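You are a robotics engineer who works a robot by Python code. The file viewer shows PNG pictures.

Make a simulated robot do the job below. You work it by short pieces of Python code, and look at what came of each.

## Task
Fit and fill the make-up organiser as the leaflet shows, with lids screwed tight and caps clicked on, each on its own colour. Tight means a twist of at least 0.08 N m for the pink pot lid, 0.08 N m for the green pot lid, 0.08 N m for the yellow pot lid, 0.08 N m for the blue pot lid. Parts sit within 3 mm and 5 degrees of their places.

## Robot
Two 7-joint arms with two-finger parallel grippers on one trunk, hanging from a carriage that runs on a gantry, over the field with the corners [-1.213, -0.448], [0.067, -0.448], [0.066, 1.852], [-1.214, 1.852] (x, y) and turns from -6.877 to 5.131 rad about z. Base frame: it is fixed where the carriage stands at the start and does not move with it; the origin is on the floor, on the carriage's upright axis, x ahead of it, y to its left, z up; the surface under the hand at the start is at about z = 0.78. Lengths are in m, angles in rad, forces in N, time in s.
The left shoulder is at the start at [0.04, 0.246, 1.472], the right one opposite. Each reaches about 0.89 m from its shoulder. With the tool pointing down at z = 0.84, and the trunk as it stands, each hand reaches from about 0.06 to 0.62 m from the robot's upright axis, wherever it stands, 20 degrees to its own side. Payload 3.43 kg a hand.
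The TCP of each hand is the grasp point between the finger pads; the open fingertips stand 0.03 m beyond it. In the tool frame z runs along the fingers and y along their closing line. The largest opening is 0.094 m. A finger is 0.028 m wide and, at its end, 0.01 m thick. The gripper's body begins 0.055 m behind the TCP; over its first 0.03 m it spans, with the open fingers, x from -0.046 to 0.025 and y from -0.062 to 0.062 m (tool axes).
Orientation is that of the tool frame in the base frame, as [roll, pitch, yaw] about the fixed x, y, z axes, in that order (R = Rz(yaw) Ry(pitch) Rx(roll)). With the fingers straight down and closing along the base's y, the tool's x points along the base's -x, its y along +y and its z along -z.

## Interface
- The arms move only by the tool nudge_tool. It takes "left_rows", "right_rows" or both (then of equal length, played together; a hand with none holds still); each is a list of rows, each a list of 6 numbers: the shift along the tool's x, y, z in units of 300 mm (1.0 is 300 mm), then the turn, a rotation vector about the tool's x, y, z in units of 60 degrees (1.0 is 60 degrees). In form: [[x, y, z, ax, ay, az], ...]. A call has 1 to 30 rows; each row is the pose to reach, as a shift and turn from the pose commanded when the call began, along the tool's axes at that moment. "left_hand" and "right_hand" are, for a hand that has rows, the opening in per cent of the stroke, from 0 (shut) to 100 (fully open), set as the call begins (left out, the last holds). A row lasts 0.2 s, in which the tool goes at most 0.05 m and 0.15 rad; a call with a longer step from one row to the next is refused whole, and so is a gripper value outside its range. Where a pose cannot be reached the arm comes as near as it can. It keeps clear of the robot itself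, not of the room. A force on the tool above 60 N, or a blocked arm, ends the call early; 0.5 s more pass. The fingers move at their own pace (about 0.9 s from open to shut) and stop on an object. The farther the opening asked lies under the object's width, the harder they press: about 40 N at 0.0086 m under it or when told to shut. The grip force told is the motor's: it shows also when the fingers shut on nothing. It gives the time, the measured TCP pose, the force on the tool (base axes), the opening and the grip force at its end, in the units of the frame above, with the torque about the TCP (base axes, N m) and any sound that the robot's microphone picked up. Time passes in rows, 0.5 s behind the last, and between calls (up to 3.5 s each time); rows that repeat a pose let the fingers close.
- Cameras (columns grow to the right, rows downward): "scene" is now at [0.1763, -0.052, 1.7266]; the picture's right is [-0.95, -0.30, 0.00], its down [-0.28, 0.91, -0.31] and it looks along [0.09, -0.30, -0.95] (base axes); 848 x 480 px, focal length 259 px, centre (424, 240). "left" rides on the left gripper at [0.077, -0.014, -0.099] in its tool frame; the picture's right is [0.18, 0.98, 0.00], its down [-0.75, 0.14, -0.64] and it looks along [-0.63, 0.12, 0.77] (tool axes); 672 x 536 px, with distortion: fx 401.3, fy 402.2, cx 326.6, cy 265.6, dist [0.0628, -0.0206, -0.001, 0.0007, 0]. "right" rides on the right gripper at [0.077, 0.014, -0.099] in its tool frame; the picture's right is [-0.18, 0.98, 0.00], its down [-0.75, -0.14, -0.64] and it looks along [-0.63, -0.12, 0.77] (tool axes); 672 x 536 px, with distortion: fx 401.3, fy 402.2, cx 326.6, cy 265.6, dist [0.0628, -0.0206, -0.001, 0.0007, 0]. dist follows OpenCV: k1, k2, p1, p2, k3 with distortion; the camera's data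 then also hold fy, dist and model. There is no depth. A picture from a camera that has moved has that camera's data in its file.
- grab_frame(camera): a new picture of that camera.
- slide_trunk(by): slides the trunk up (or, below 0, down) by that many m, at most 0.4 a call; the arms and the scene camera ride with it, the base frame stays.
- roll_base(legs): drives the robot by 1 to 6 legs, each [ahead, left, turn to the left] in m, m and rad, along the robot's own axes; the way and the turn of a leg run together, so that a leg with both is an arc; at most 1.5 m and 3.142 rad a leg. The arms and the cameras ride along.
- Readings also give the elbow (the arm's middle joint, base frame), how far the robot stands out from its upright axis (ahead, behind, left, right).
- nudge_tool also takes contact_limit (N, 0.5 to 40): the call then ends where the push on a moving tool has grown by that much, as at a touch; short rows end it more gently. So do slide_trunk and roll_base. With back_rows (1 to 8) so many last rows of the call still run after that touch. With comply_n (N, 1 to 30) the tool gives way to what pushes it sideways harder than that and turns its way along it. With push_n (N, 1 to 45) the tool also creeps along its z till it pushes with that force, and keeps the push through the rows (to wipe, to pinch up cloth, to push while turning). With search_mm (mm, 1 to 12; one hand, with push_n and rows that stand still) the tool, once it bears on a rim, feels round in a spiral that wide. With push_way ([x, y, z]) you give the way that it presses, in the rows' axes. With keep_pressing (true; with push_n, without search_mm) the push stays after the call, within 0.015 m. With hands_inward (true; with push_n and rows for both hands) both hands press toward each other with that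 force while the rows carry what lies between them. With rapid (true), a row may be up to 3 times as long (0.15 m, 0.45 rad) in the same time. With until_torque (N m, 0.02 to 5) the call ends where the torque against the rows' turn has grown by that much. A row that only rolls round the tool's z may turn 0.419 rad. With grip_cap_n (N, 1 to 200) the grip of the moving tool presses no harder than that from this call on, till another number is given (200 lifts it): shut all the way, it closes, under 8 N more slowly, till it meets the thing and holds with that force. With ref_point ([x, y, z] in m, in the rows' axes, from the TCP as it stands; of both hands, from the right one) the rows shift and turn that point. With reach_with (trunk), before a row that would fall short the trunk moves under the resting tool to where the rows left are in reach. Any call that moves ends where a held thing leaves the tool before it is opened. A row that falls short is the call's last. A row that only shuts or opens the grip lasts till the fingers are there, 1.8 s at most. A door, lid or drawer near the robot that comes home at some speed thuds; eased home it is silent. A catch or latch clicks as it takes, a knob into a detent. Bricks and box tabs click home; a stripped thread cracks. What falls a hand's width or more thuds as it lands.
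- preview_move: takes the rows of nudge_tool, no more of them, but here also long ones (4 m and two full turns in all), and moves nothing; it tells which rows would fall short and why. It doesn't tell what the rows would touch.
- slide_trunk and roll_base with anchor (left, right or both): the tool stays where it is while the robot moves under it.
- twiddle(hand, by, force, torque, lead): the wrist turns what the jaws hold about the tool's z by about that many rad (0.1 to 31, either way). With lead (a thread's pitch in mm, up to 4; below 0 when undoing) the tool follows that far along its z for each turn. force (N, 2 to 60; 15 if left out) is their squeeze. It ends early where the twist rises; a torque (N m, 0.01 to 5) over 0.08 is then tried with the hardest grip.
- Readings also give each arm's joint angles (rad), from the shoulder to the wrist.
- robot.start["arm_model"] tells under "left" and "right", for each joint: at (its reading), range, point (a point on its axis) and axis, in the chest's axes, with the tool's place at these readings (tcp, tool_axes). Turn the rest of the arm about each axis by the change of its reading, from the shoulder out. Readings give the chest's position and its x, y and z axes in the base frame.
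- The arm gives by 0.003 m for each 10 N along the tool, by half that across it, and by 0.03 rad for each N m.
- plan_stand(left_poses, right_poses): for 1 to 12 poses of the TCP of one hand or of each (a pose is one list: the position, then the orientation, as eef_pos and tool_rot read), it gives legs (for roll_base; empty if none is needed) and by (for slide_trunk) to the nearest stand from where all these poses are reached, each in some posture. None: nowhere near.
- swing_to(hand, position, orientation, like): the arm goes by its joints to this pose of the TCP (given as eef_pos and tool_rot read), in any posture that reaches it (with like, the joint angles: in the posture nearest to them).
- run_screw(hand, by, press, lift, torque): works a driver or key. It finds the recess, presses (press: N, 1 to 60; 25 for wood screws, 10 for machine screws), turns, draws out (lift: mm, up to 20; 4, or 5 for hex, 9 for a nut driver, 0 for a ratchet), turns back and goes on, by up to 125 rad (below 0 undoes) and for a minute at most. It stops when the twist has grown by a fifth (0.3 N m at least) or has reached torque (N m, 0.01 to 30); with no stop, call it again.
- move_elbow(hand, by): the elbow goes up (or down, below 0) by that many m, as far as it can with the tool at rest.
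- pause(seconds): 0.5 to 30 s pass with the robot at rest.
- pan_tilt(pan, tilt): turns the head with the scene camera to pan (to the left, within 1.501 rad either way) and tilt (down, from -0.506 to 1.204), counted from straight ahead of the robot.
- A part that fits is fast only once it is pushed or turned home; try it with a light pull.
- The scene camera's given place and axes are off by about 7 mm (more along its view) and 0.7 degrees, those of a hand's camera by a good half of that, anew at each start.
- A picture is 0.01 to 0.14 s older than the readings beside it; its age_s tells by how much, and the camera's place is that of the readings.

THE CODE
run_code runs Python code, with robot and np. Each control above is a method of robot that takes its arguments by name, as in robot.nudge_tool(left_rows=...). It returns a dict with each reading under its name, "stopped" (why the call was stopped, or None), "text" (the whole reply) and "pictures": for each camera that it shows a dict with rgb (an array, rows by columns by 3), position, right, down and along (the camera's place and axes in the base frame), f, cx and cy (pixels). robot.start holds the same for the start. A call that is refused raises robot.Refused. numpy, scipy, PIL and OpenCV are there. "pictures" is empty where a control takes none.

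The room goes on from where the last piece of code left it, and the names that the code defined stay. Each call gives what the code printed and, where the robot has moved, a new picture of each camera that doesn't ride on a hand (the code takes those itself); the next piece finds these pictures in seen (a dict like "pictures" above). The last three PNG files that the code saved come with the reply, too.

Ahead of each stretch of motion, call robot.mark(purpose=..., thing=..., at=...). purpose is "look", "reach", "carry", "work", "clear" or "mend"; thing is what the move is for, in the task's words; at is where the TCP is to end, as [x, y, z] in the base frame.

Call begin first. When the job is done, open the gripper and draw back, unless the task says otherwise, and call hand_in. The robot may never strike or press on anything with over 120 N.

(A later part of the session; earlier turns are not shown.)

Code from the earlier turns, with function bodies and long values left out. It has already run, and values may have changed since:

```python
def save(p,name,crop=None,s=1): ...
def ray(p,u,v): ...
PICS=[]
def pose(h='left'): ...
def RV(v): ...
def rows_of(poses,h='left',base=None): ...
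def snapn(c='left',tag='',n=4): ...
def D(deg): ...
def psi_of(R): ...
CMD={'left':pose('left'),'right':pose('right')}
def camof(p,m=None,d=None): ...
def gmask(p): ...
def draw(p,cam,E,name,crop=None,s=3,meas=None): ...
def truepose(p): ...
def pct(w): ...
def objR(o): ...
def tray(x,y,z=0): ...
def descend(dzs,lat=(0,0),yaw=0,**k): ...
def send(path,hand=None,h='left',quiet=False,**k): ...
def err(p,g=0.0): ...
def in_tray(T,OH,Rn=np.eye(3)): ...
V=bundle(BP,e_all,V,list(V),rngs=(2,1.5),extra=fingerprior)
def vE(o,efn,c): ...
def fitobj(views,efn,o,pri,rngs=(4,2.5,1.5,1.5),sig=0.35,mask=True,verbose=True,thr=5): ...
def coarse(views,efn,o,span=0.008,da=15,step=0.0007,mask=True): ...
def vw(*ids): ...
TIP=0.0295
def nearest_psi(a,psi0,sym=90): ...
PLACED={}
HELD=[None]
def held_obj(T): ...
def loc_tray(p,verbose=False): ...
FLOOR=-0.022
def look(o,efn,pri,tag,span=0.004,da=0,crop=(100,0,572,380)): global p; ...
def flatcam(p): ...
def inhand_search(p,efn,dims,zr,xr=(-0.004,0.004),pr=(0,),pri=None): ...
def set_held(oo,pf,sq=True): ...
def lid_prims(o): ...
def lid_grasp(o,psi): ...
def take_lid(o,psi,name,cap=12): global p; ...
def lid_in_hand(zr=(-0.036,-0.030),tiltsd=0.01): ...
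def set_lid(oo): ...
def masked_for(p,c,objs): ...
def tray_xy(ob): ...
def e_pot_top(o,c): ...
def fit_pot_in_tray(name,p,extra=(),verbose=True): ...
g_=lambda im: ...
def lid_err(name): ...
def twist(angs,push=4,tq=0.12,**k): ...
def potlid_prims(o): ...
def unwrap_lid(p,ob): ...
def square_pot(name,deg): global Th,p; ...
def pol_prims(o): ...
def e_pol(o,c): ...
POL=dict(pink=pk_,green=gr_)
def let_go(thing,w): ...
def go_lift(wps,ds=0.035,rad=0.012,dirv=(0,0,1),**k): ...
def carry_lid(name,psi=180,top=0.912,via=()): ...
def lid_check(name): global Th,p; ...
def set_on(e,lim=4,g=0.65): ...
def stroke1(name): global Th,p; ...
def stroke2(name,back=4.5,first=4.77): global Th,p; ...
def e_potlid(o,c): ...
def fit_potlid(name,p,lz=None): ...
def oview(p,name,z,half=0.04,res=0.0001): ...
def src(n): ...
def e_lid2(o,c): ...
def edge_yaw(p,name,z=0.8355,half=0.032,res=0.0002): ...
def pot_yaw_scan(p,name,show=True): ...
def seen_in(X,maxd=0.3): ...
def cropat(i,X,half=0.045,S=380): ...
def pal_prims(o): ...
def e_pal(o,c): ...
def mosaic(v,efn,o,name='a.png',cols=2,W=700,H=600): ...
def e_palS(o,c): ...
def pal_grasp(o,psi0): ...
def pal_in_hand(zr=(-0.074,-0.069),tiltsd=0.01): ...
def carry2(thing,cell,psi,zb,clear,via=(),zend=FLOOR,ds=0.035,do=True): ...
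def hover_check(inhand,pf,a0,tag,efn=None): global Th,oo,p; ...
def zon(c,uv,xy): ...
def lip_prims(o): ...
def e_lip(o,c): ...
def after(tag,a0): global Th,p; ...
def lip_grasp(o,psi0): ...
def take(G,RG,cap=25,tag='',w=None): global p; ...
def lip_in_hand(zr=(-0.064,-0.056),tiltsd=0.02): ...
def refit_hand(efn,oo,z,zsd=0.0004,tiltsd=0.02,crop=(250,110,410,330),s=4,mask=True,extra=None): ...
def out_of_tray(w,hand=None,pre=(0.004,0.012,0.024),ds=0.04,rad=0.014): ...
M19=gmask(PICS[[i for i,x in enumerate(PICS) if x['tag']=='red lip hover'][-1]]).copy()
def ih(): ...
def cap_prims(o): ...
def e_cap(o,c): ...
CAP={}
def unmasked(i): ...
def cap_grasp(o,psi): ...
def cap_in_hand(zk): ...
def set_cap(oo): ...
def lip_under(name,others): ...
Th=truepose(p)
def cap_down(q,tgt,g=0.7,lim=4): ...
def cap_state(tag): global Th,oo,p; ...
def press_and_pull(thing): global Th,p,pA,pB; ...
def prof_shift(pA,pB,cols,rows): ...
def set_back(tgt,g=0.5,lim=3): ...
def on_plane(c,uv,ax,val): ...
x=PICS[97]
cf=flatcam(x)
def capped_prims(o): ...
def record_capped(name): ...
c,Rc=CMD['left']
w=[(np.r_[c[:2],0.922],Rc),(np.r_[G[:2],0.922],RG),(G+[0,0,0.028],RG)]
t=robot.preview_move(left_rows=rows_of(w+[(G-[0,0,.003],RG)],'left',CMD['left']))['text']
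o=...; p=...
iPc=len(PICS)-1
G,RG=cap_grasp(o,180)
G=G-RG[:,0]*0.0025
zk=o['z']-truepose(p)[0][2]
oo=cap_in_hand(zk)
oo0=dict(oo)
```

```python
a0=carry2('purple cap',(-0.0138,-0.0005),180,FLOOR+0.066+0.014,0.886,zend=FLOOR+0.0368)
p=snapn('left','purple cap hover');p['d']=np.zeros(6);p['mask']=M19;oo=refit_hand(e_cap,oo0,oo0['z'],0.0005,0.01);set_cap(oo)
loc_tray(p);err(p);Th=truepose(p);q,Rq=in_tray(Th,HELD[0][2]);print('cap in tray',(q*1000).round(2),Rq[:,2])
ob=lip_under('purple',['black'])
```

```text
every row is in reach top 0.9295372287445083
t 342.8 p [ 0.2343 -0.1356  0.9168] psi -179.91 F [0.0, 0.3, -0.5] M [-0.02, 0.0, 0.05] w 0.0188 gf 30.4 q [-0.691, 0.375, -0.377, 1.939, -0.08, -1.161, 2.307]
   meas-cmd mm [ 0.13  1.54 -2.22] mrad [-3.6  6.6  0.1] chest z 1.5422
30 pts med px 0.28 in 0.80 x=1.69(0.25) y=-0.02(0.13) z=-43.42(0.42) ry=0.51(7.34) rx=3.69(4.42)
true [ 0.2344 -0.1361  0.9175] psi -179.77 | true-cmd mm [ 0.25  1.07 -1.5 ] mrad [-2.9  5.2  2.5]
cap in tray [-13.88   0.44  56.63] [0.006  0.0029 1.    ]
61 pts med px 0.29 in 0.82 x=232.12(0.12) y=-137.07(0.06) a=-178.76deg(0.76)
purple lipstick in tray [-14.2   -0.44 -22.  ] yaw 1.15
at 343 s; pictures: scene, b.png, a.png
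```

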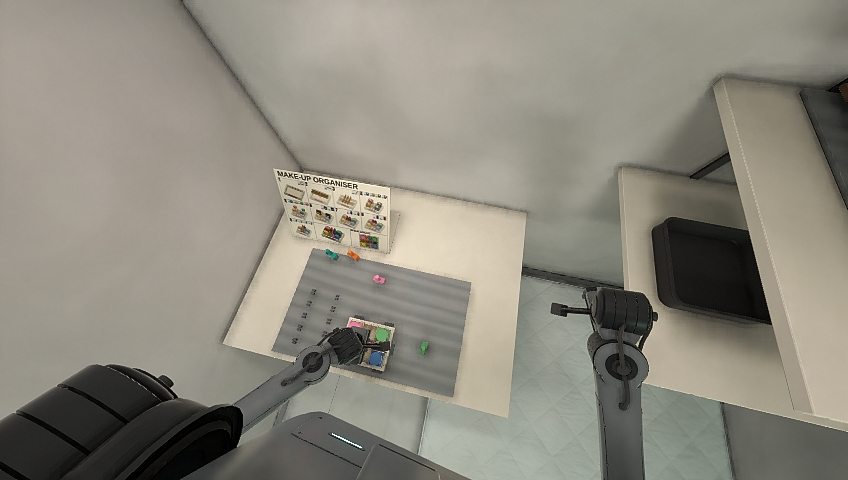

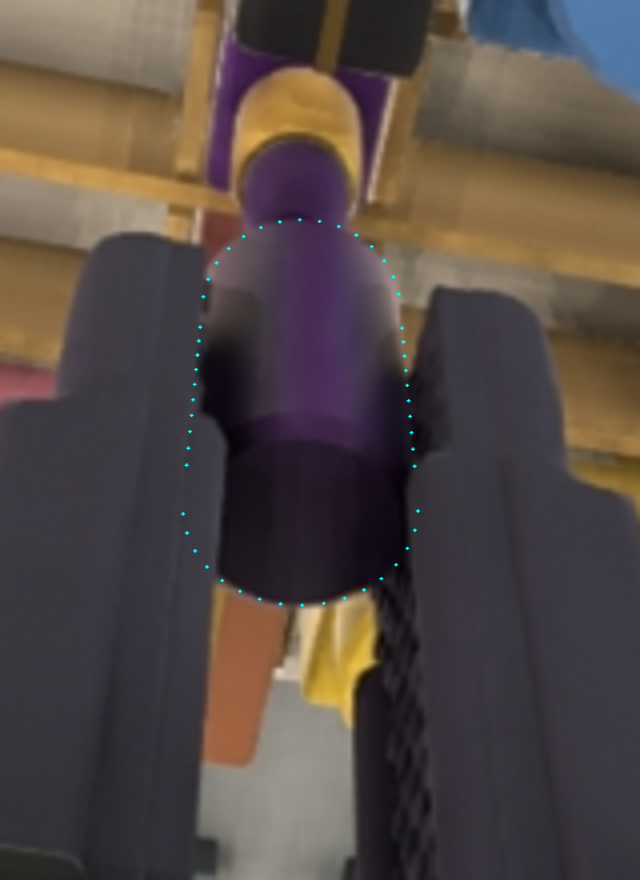

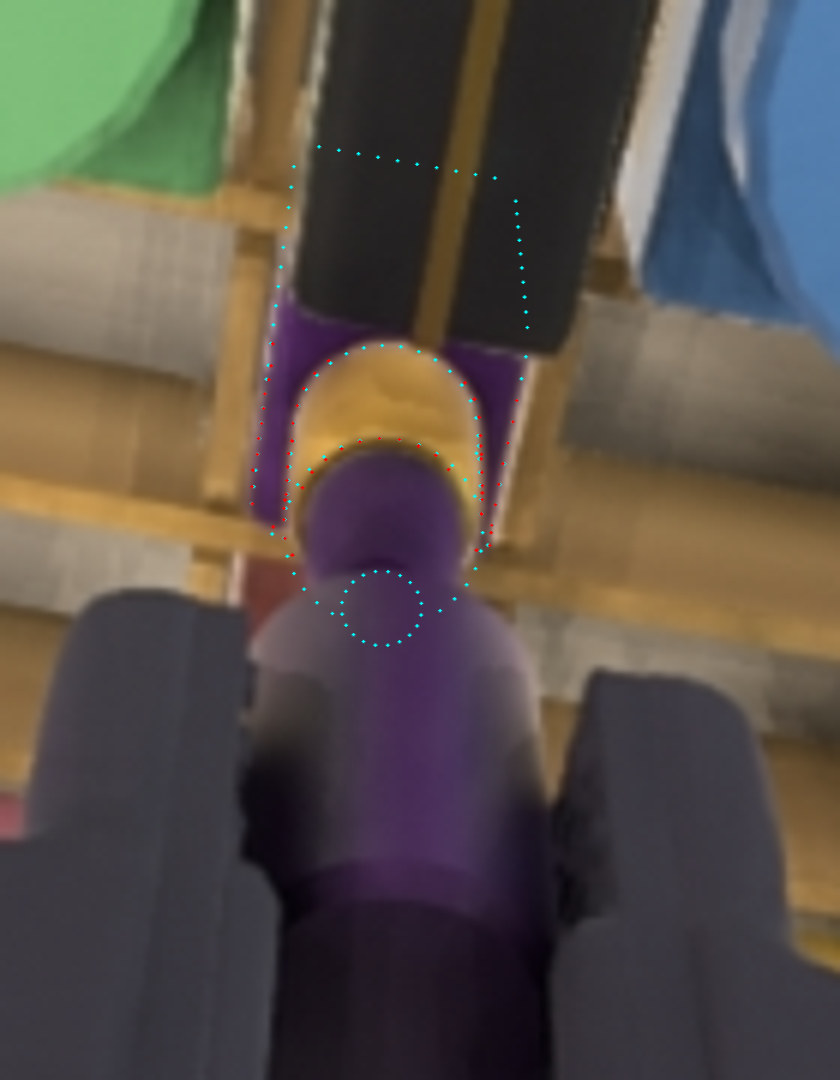

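```python
r=cap_down(q+[0,0,0.0008],(-0.0139,-0.0005),g=0.6);q=cap_state('purple cap touch')
```

```text
[-0.     -0.0006] 24
t 346.1 p [ 0.2341 -0.1369  0.8917] psi -179.91 F [0.3, 0.0, 1.8] M [0.03, 0.04, 0.0] w 0.0188 gf 30.7 q [-0.644, 0.374, -0.401, 1.845, -0.087, -1.105, 2.325]
   >> ["stopped in row 14 (left hand): the force on the tool changed by as much as was asked; the commanded pose now lies on the row's line, as far along as the tool got"]
   meas-cmd mm [-0.05  0.8   0.08] mrad [-3.6  6.6  0.1] chest z 1.5422
31 pts med px 0.27 in 0.90 x=1.73(0.40) y=0.09(0.15) z=-43.16(0.90) ry=6.11(13.72) rx=3.97(4.49)
true [ 0.2347 -0.1374  0.8922] psi -179.83 | true-cmd mm [0.55 0.34 0.63] mrad [-2.5  6.2  1.5]
cap in tray [-13.64  -0.83  31.36] [0.007  0.0025 1.    ]
at 346 s; pictures: scene, b.png, a.png
```

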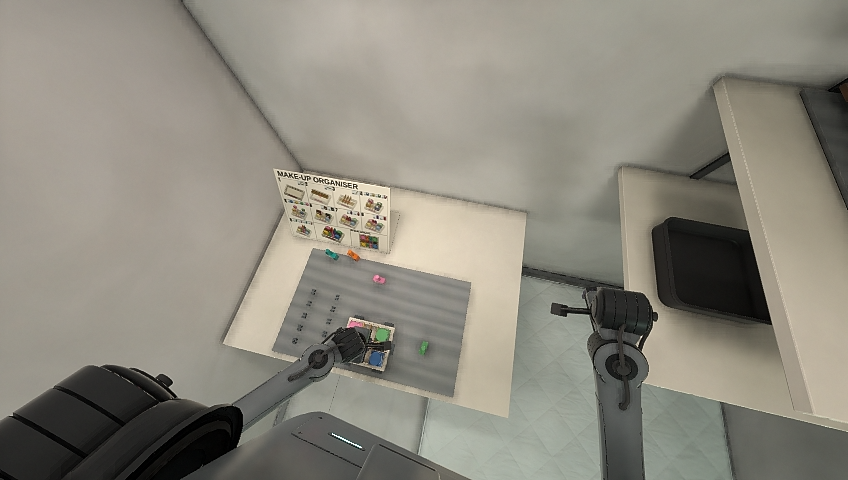

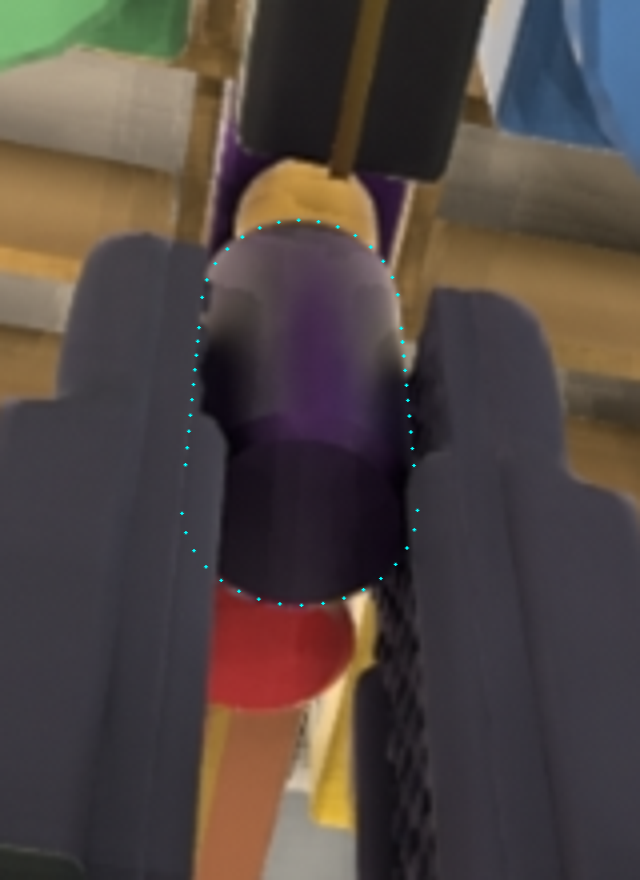

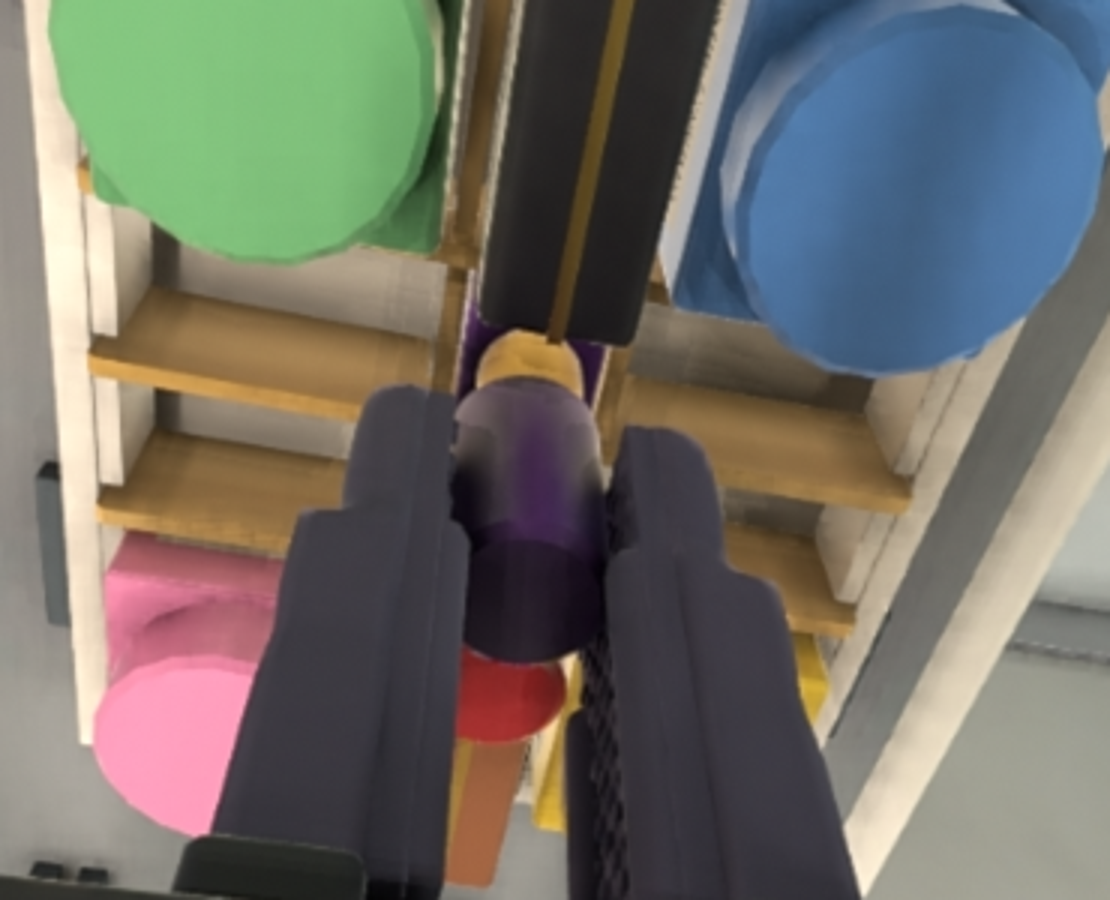

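```python
ob=lip_under('purple',['black'])
lo=held_obj(Th)[0];print('collar - cap mm',np.round([(ob['x']-lo['x'])*1000,(ob['y']-lo['y'])*1000],2))
c=camof(p);E=np.vstack([vE(ob,e_lip,c),vE(lo,e_cap,c)]);draw(p,c,E[~np.isnan(E).any(1)],'a.png',(285,125,370,210),11);save(p,'b.png',(285,125,370,210),11)
```

```text
19 pts med px 0.21 in 0.84 x=231.15(0.53) y=-137.34(0.11) a=-182.33deg(1.09)
purple lipstick in tray [-15.17  -0.71 -22.  ] yaw -2.42
collar - cap mm [-1.53  0.12]
at 346 s; pictures: a.png, b.png
```

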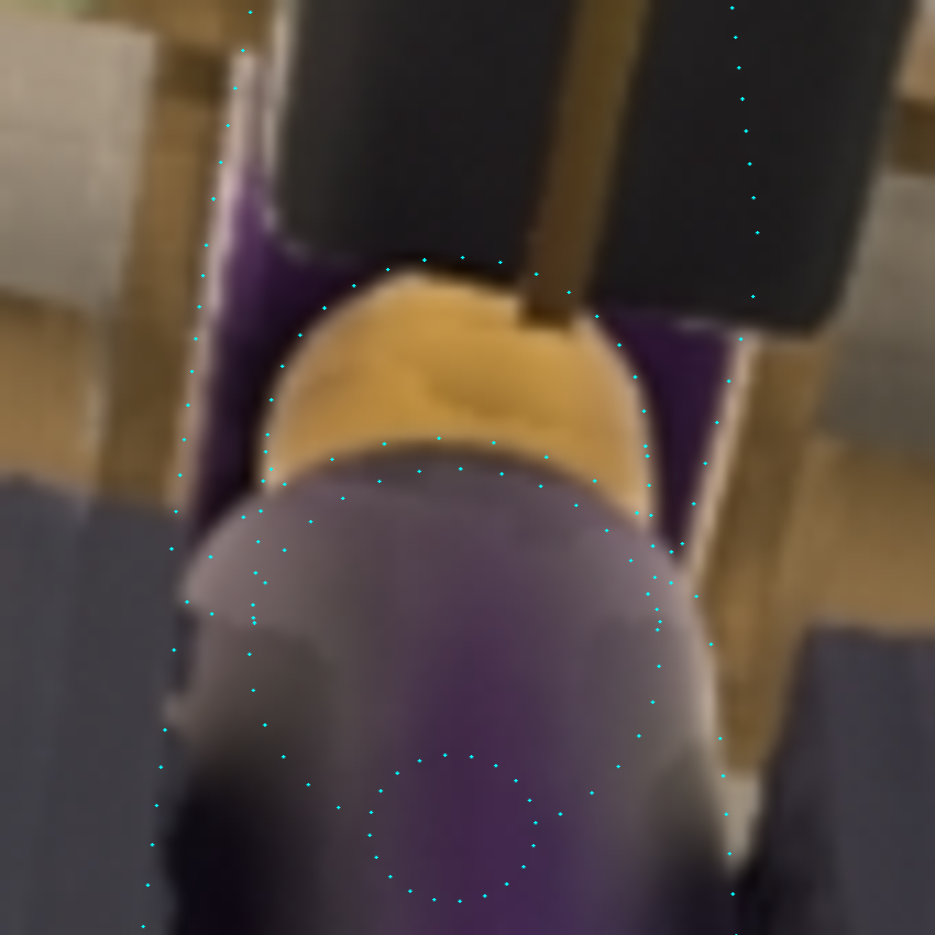

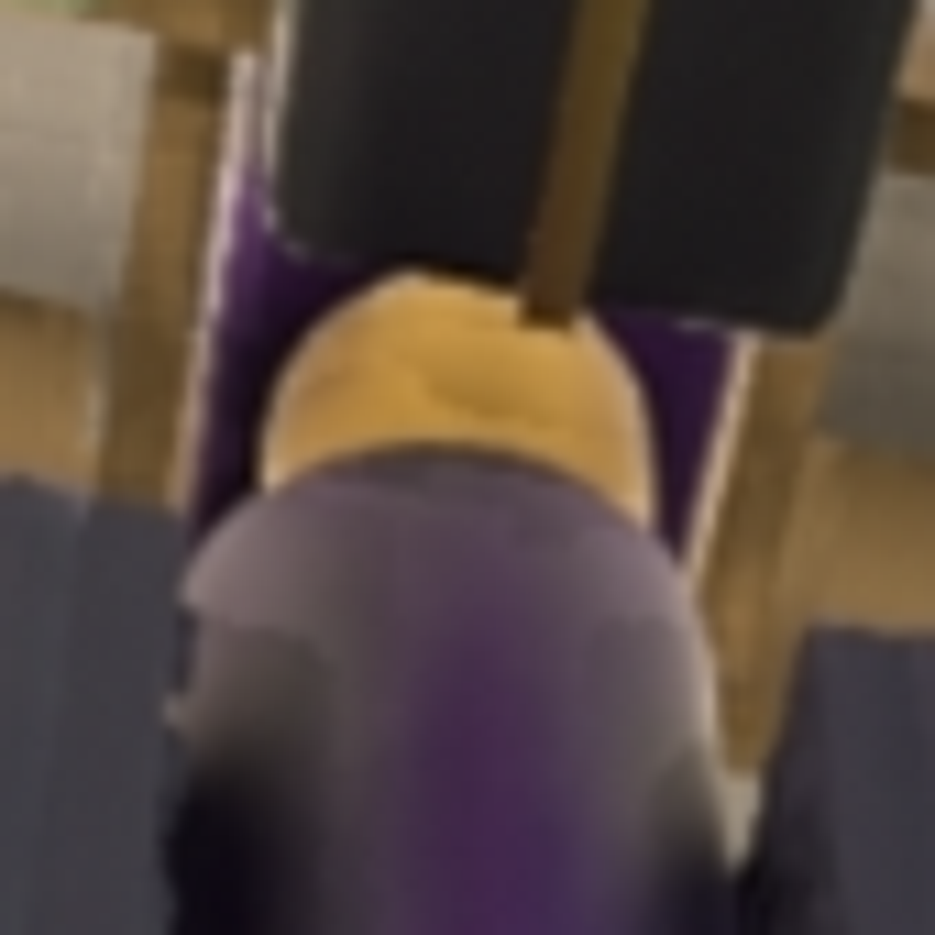

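```python
robot.mark(purpose='mend',thing='purple cap',at=(Th[0]+[-0.001,0,-0.0156]).tolist())
c,Rc=CMD['left'];dl=np.array([-0.0010,0.0002,0])
zs=[0.0,-1.3,-2.6,-4.5,-7,-9.5,-11.5,-13,-14.4,-15.8,-17.2,-18.6,-20]
r=send([(c+[0,0,0.0018],Rc),(c+dl+[0,0,0.0018],Rc)]+[(c+dl+[0,0,z*1e-3],Rc) for z in zs],contact_limit=4)
q=cap_state('purple cap touch 2')
```

```text
t 349.4 p [ 0.2333 -0.138   0.8757] psi -179.91 F [-0.8, -0.1, 0.5] M [-0.01, 0.0, 0.04] w 0.0188 gf 30.8 q [-0.62, 0.361, -0.415, 1.785, -0.07, -1.072, 2.311]
   >> ['heard: snap', "stopped in row 14 (left hand): the force on the tool changed by as much as was asked; the commanded pose now lies on the row's line, as far along as the tool got"]
   meas-cmd mm [ 0.15 -0.5   0.08] mrad [-3.6  6.6  0.1] chest z 1.5422
21 pts med px 0.22 in 0.81 x=2.67(0.49) y=0.14(0.16) z=-42.44(0.93) ry=-6.99(16.65) rx=2.96(4.68)
true [ 0.2333 -0.1372  0.8766] psi -179.80 | true-cmd mm [0.13 0.3  0.94] mrad [-2.5  6.6  1.9]
cap in tray [-15.08  -0.67  15.67] [0.0074 0.0025 1.    ]
at 349 s; pictures: scene, b.png, a.png
```

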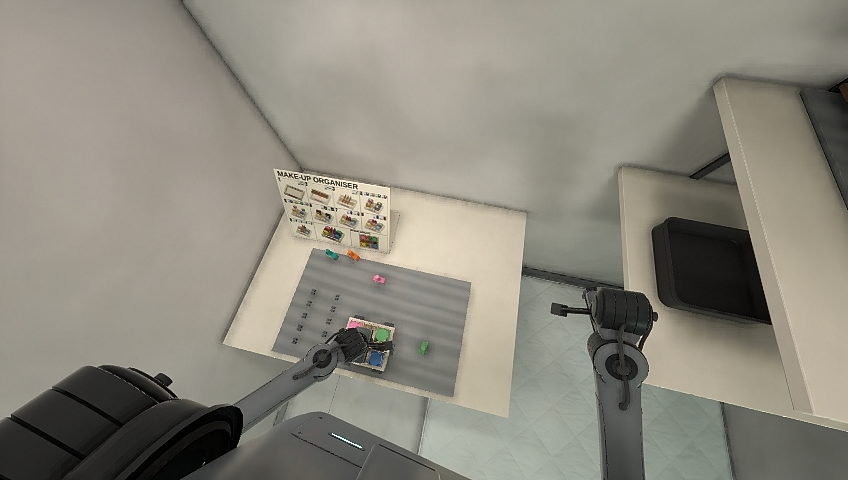

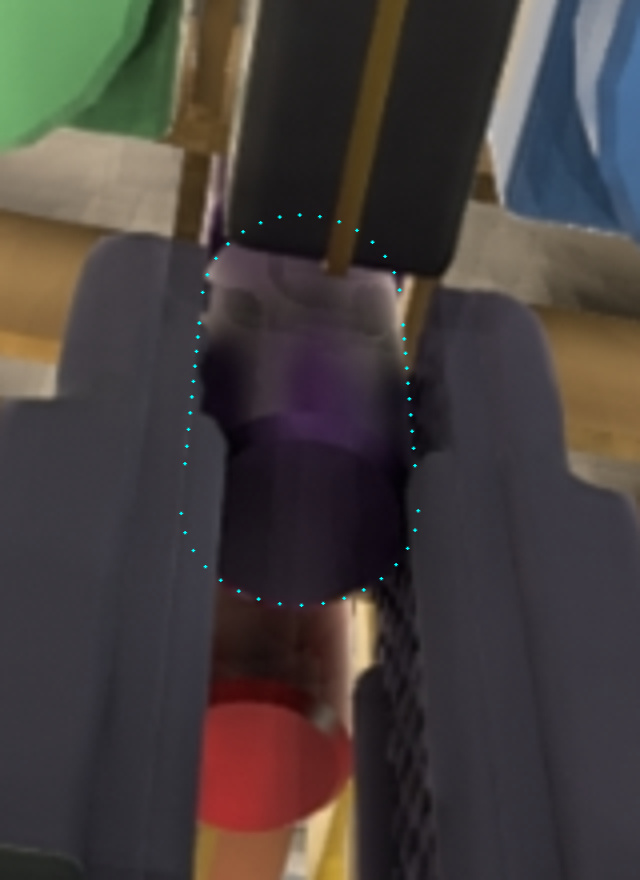

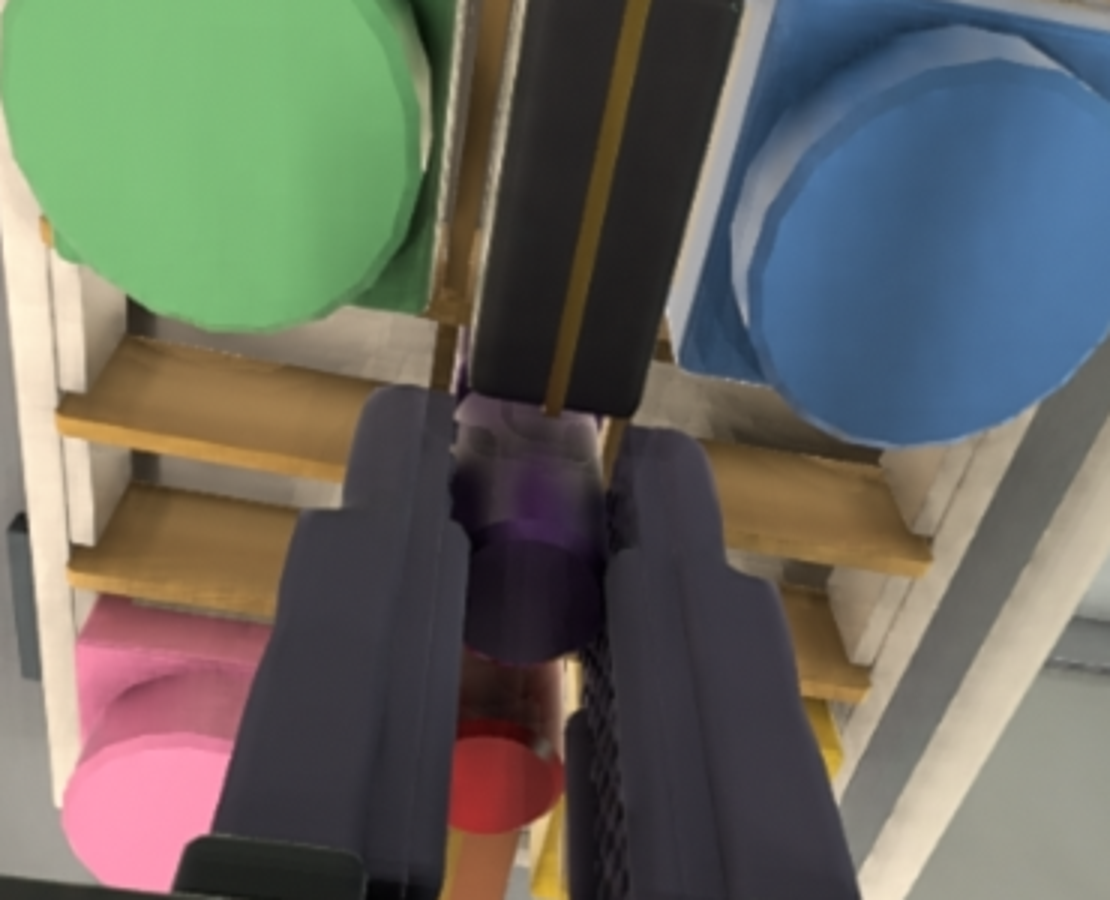

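```python
c,Rc=CMD['left'];robot.mark(purpose='work',thing='purple cap',at=c.tolist())
r=send([(c,Rc)]*4,push_n=13);print('pressed by',(c[2]-pose()[0][2])*1000)
c2=CMD['left'][0];dl=np.array([0.0015,0.0003,0])
send([(c+dl*f+[0,0,z],Rc) for f,z in((0.3,0.002),(0.7,0.006),(1,0.012),(1,0.017))])
p=snapn('left','purple cap pulled');p['mask']=M19;loc_tray(p);err(p);Th=truepose(p);q,Rq=in_tray(Th,HELD[0][2]);print('cap in tray',(q*1000).round(2))
save(p,'a.png',(270,110,390,240),8)
```

```text
t 350.4 p [ 0.2337 -0.1385  0.8754] psi -179.79 F [-0.3, 1.0, 12.2] M [0.11, 0.05, 0.04] w 0.0188 gf 30.2 q [-0.621, 0.356, -0.407, 1.784, -0.079, -1.07, 2.311]
   meas-cmd mm [0. 0. 0.] mrad [0. 0. 0.] chest z 1.5422
pressed by 0.21694397341953664
t 351.5 p [ 0.2353 -0.1358  0.8895] psi 179.62 F [-0.2, 1.1, -0.1] M [0.01, -0.01, -0.03] w 0.0188 gf 30.1 q [-0.641, 0.372, -0.41, 1.834, -0.063, -1.108, 2.3]
   meas-cmd mm [ 0.65  1.4  -3.12] mrad [-0.6 -2.4 -8.1] chest z 1.5422
true [ 0.2353 -0.1358  0.8889] psi 179.74 | true-cmd mm [ 0.65  1.43 -3.69] mrad [ 1.1 -2.7 -6. ]
cap in tray [-12.65   0.92  28.03]
at 352 s; pictures: scene, a.png
```

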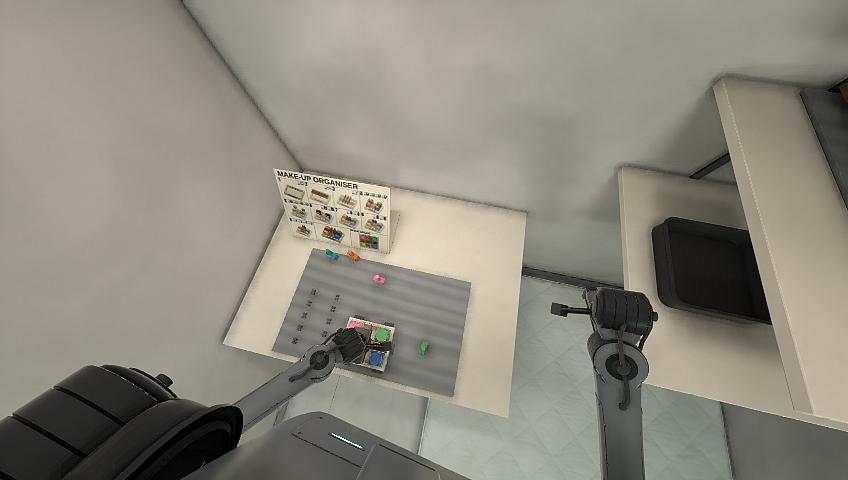

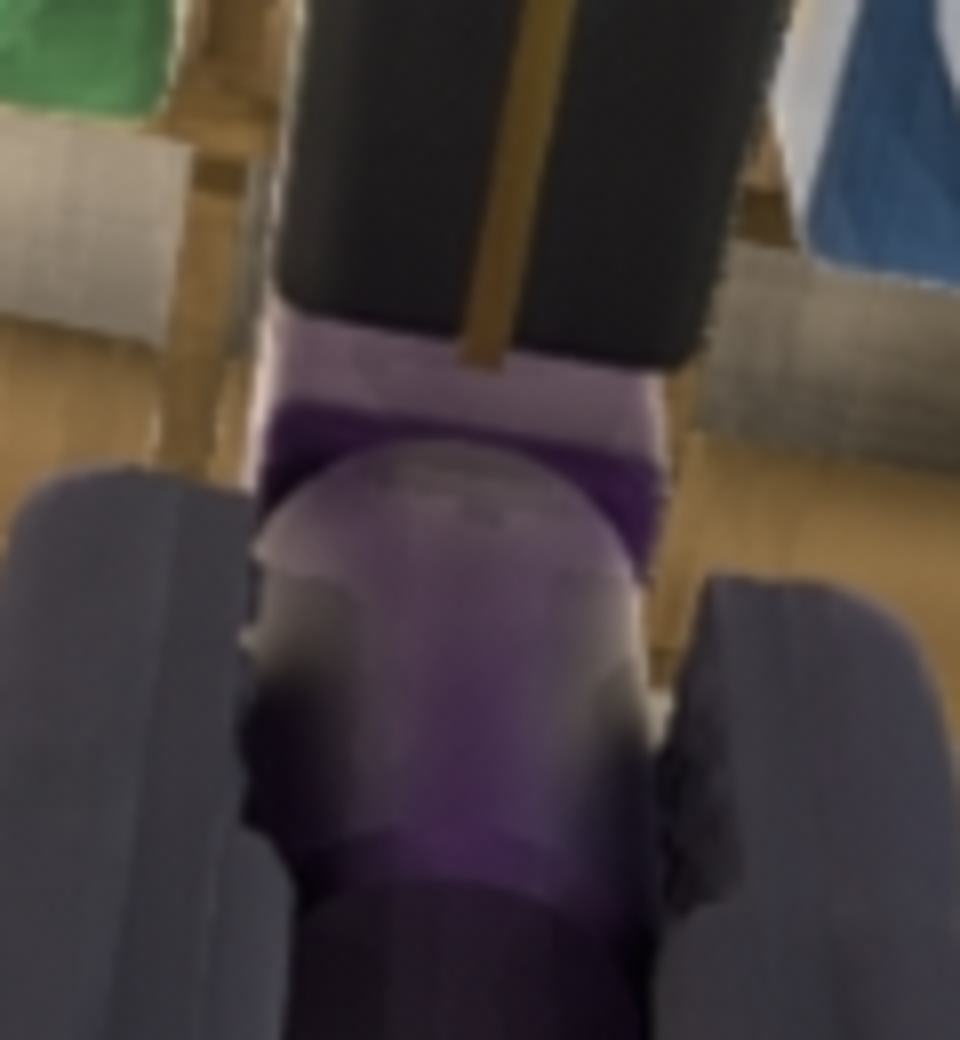

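```python
c,Rc=CMD['left'];e=(np.array([-0.0128,-0.0002])-q[:2])*0.6
r=descend([3.5,6.5,9.5,12,13.3,14.6,15.9,17.2,18.5,19.8],lat=tuple(e),contact_limit=3);q=cap_state('purple cap set')
```

```text
t 353.4 p [ 0.2355 -0.1364  0.8765] psi 179.62 F [0.5, 0.2, 0.4] M [0.03, 0.02, 0.01] w 0.0188 gf 30.8 q [-0.621, 0.36, -0.417, 1.785, -0.054, -1.08, 2.292]
   >> ["stopped in row 7 (left hand): the force on the tool changed by as much as was asked; the commanded pose now lies on the row's line, as far along as the tool got"]
   meas-cmd mm [ 0.94  1.48 -0.03] mrad [-0.6 -0.4 -8.1] chest z 1.5422
23 pts med px 0.19 in 0.87 x=2.27(0.48) y=0.08(0.17) z=-42.53(0.96) ry=-0.04(15.06) rx=2.81(4.59)
true [ 0.2346 -0.1367  0.8765] psi 179.71 | true-cmd mm [ 0.07  1.22 -0.03] mrad [ 0.8 -0.9 -6.5]
cap in tray [-13.4    0.03  15.61] [-0.0001 -0.0008  1.    ]
at 353 s; pictures: scene, b.png, a.png
```

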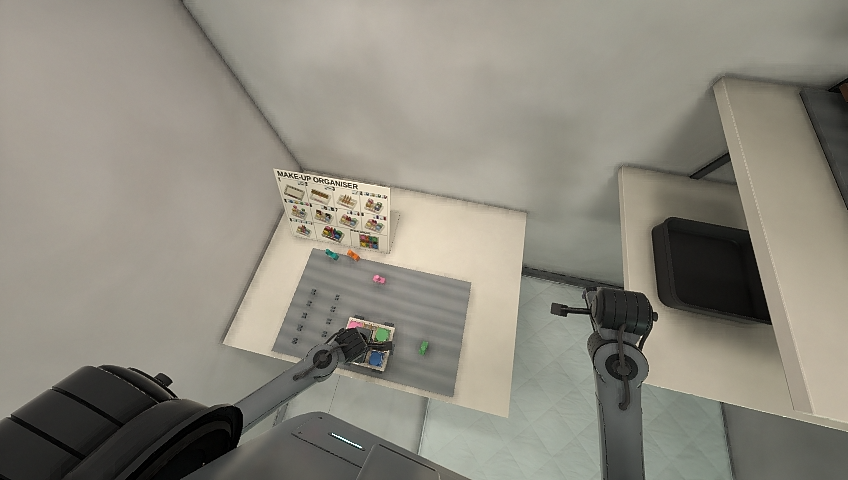

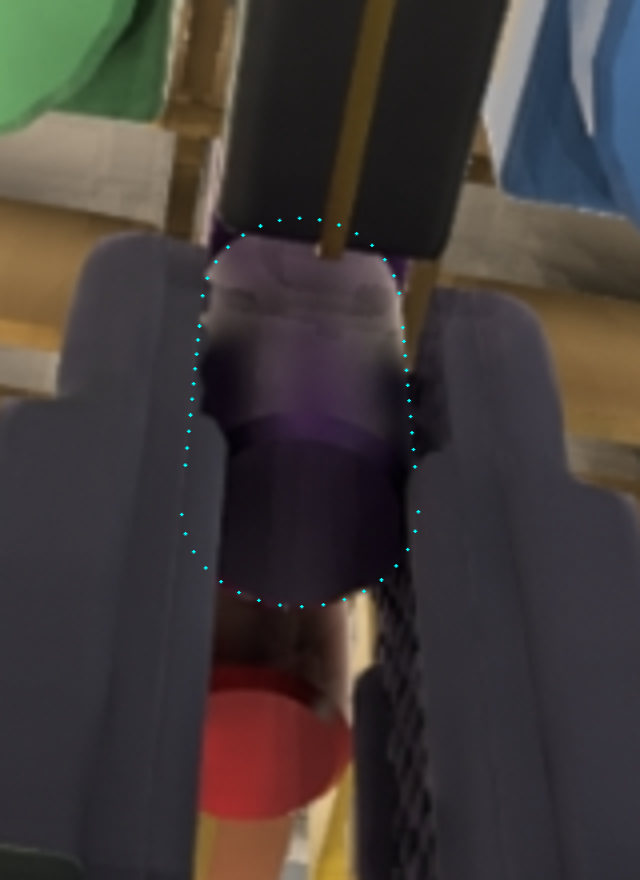

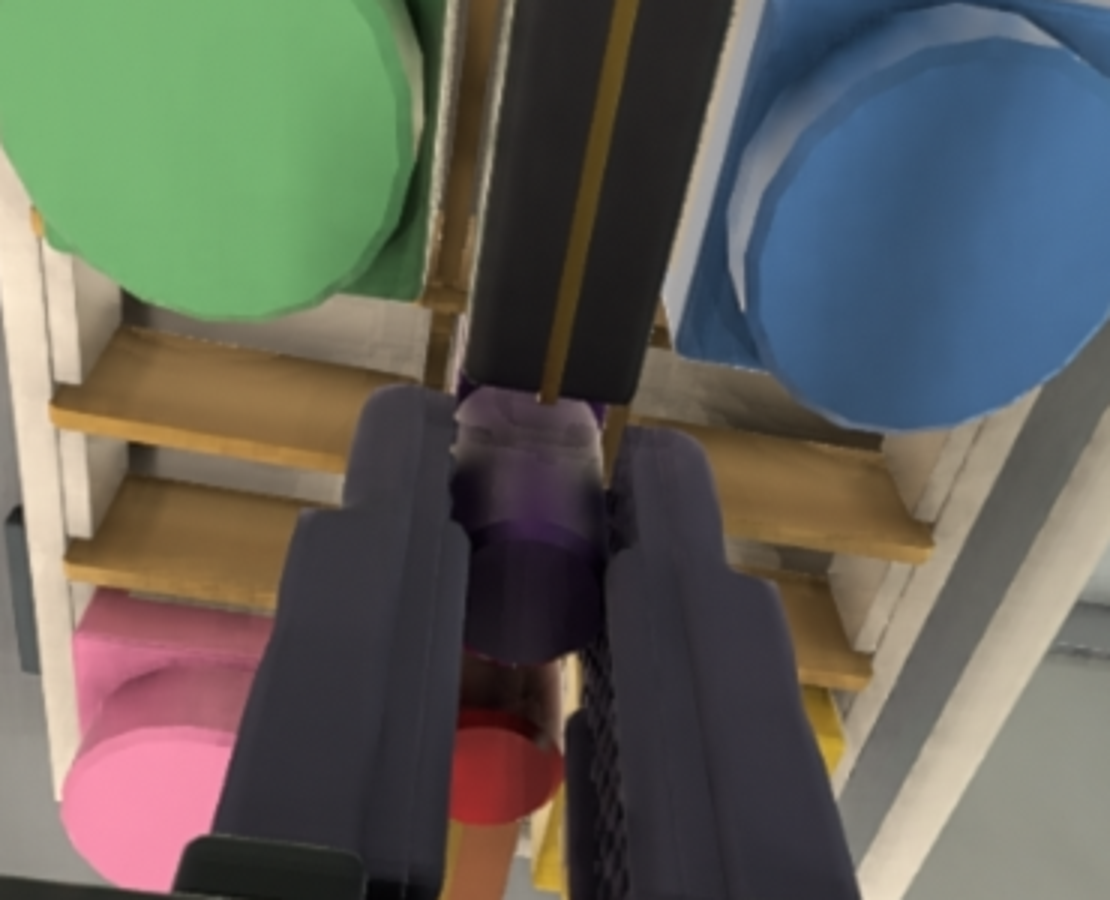

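```python
for nm in POL:
    o=POL[nm];print(nm,np.round([o['x'],o['y'],np.degrees(o['a'])],4),seen_in([o['x'],o['y'],0.81],0.26))
pri=dict(x=.003,y=.003,a=.1)
v=vw(95,96);POL['green']=fitobj(v,e_pol,coarse(v,e_pol,POL['green'],0.004,7.5),pri,rngs=(3,2,1.5));vg=v
v=vw(iPc);POL['teal']=fitobj(v,e_pol,coarse(v,e_pol,POL['teal'],0.005,7.5),pri,rngs=(3,2,1.5));vt=v
t_=fitobj(v,e_pol,POL['teal'],dict(pri,hx=.001,hy=.0005,h=.002,rs=.0005,H=.002),rngs=(3,2,1.5))
mosaic(vg,e_pol,POL['green'],'a.png',W=600,H=500);mosaic(vt,e_pol,t_,'b.png',cols=1,W=700,H=900)
```

```text
pink [ 0.2656 -0.3641 -5.0903] [(41, 0.234), (75, 0.157), (93, 0.236), (94, 0.22)]
green [ 0.0472 -0.1662 72.0437] [(64, 0.256), (66, 0.257), (67, 0.151), (68, 0.135), (95, 0.255), (109, 0.238)]
teal [  0.479   -0.4207 -17.3408] [(106, 0.209), (115, 0.216), (116, 0.2), (122, 0.165), (123, 0.141)]
orange [  0.3944  -0.4359 -25.9294] []
57 pts med px 0.45 in 0.63 x=49.49(0.26) y=-165.75(0.11) a=68.18deg(0.75)
96 pts med px 0.35 in 0.67 x=477.83(0.06) y=-419.80(0.05) a=-14.76deg(0.16)
109 pts med px 0.25 in 0.73 x=478.88(0.16) y=-420.22(0.08) a=-14.97deg(0.17) hx=22.23(0.13) hy=9.90(0.05) h=33.80(0.30) rs=6.96(0.07) H=74.88(0.28)
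at 353 s; pictures: a.png, b.png
```

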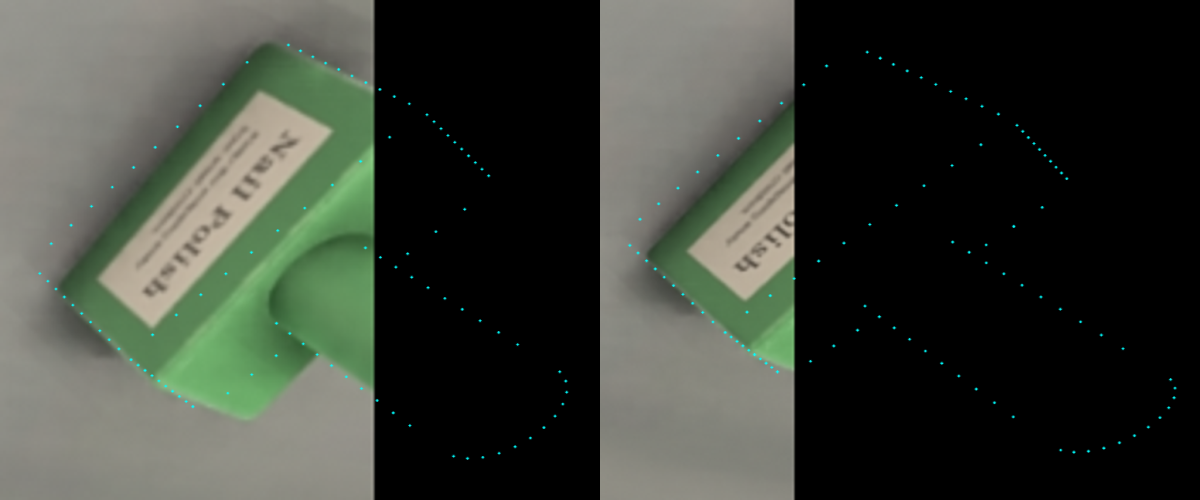

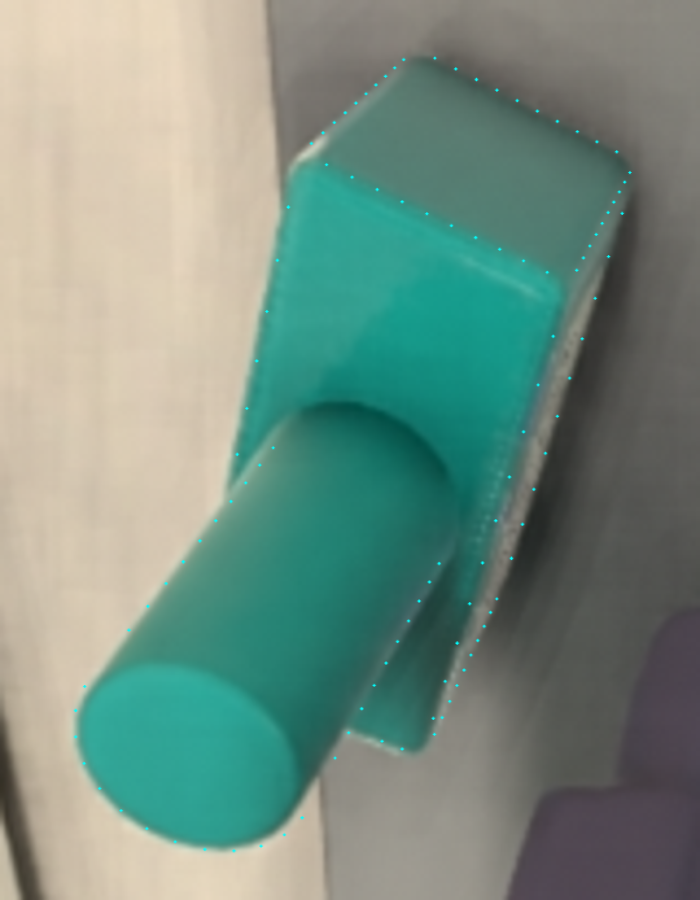

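```python
POLD=dict(hx=0.02175,hy=0.00975,h=0.0348,rs=0.0068,H=0.075)
for nm in POL: POL[nm].update(POLD)
POL['green'].update(x=0.047,y=-0.1662,a=np.radians(72));POL['teal'].update(x=0.4785,y=-0.4202,a=np.radians(-15))
v=vw(95,67,68,109);t_=fitobj(v,e_pol,coarse(v,e_pol,POL['green'],0.003,5),pri,rngs=(3,2,1.5));POL['green']=t_
NGZ=0.053
def pol_grasp(o,psi0):
    R=objR(o);psi=nearest_psi(o['a']+np.pi/2,psi0,180)
    return np.array([o['x'],o['y'],o['z']])+R[:,2]*(NGZ+TIP),RV([o.get('rx',0),o.get('ry',0),0])@D(psi)
o=POL['green'];G,RG=pol_grasp(o,170);c,Rc=CMD['left'];print(G,psi_of(RG))
w=[(np.r_[c[:2],0.925],Rc),(np.r_[G[:2],0.925],RG),(G+[0,0,0.030],RG)]
t=robot.preview_move(left_rows=rows_of(w+[(G-[0,0,.003],RG),(np.r_[G[:2],0.966],RG),(tray(.013,.038,.1485),D(180)),(tray(.013,.038,.06),D(180))],'left',CMD['left']))['text'];print(t)
if t.startswith('every'):
    record_capped('purple');let_go('purple cap',0.030)
    robot.mark(purpose='reach',thing='green nail polish',at=G.tolist())
    out_of_tray(w,pre=(0.005,0.015))
    o=look(o,e_pol,dict(x=.002,y=.002,a=.05,z=.0005),'at green polish',span=0.003,da=5)
```

```text
202 pts med px 0.61 in 0.50 x=47.20(0.06) y=-165.68(0.03) a=78.81deg(0.24)
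[ 0.0472 -0.1657  0.8695] 168.8070619235292
every row is in reach
t 356.5 p [ 0.0467 -0.1618  0.8988] psi 168.62 F [0.6, 0.7, 0.2] M [0.04, 0.03, 0.0] w 0.0299 gf 0.0 q [-0.197, 0.211, -0.972, 1.6, 0.206, -1.312, 2.295]
   meas-cmd mm [-0.5   3.88 -0.75] mrad [-4.3 -3.2 -3.2] chest z 1.5425
true [ 0.0471 -0.1627  0.8982] psi 168.71 | true-cmd mm [-0.1   2.93 -1.32] mrad [-4.7 -4.8 -1.7]
92 pts med px 0.36 in 0.67 x=46.81(0.19) y=-164.64(0.06) a=79.92deg(0.50) z=787.37(0.33)
at 356 s; pictures: scene, a.png
```

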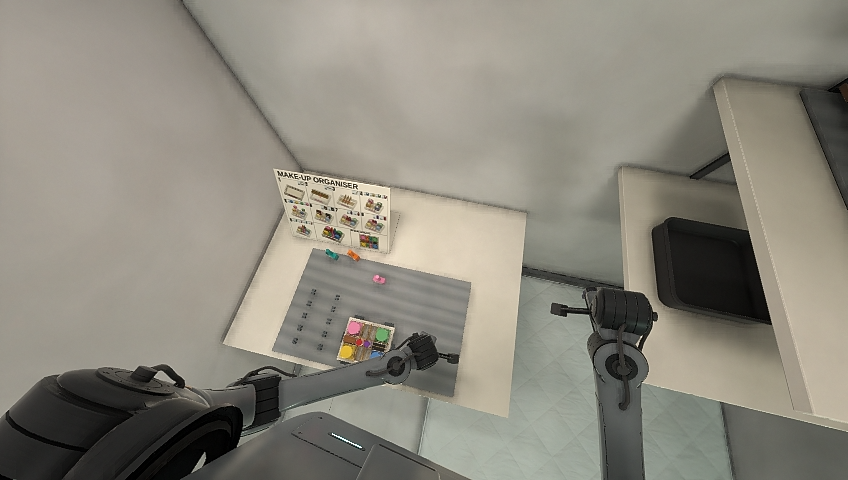

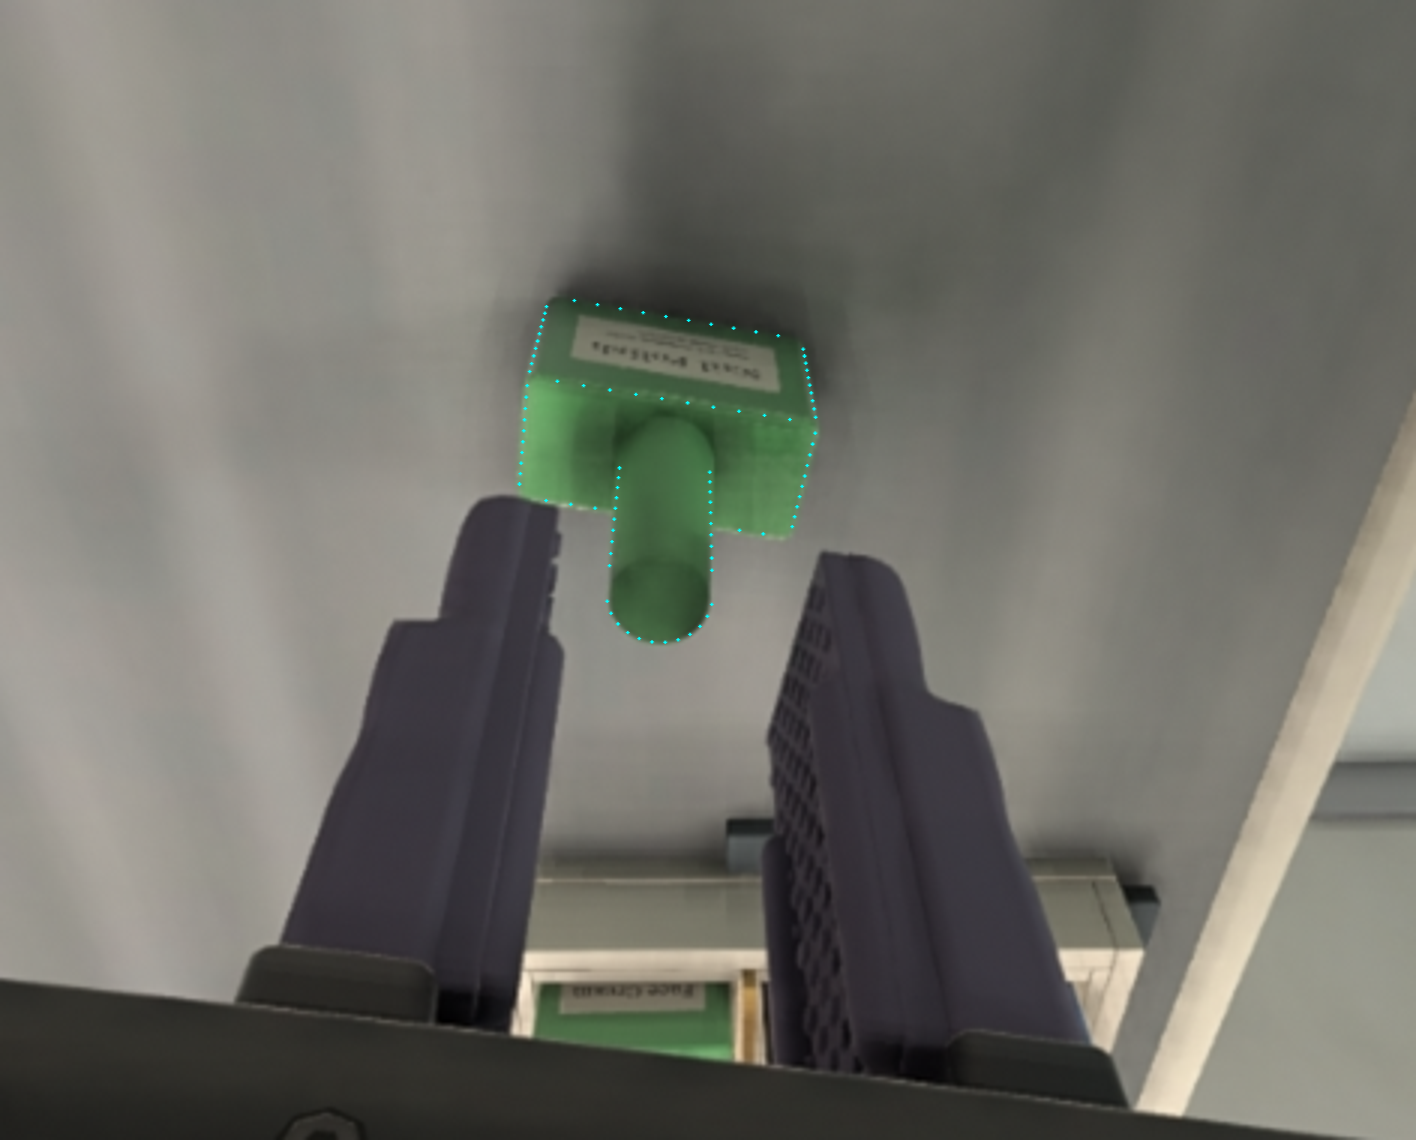

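```python
t_=fitobj([(p,camof(p))],e_pol,o,dict(x=.002,y=.002,a=.05,z=.0003,hx=.0005,hy=.0003,h=.001,rs=.0004,H=.001),rngs=(1.5,1.5))
POL['green']=o
def pol_in_hand(zk,zsd=0.0005,prev=None):
    if prev is None: prev,c=inhand_search(p,e_pol,dict(POLD,a0=np.pi/2),(zk-0.001,zk+0.001),pri=dict(x=.002,y=.0007,z=.0005,ry=.01,a=.03,rx=.005))
    oo=refit_hand(e_pol,prev,zk,zsd,0.02,crop=(240,90,420,320),extra=dict(a=.03));oo['square']=False;return oo
def set_pol(oo): set_held(dict(oo,rx=oo['rx']*0.5),pol_prims,sq=False)
G,RG=pol_grasp(o,170);take(G+RG[:,0]*0.0015,RG,cap=28,tag='green polish',w=0.024)
zk=o['z']-truepose(p)[0][2];print(zk);oo=pol_in_hand(zk);set_pol(oo);oo0=dict(oo)
```

```text
93 pts med px 0.21 in 0.74 x=46.79(0.25) y=-164.64(0.06) a=79.34deg(0.44) z=787.39(0.30) hx=21.94(0.10) hy=9.78(0.12) h=34.65(0.52) rs=6.73(0.08) H=75.26(0.42)
t 358.9 p [ 0.0471 -0.1641  0.8703] psi 169.14 F [0.5, -0.5, -0.1] M [0.02, 0.02, 0.02] w 0.0128 gf 23.9 q [-0.192, 0.175, -0.941, 1.492, 0.159, -1.239, 2.316]
   meas-cmd mm [ 1.16  1.98 -0.56] mrad [ 2.2 -2.9 -4.4] chest z 1.5422
-0.08188907560530723
59 pts med px 0.22 in 0.80 x=-3.31(0.16) y=0.20(0.10) z=-81.60(0.34) ry=7.10(4.81) a=90.94deg(0.49) rx=0.69(2.61)
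61 pts med px 0.20 in 0.87 x=-3.40(0.17) y=0.20(0.10) z=-81.66(0.35) ry=16.70(5.33) rx=-0.01(2.64) a=90.98deg(0.48)
at 359 s; pictures: scene, b.png
```

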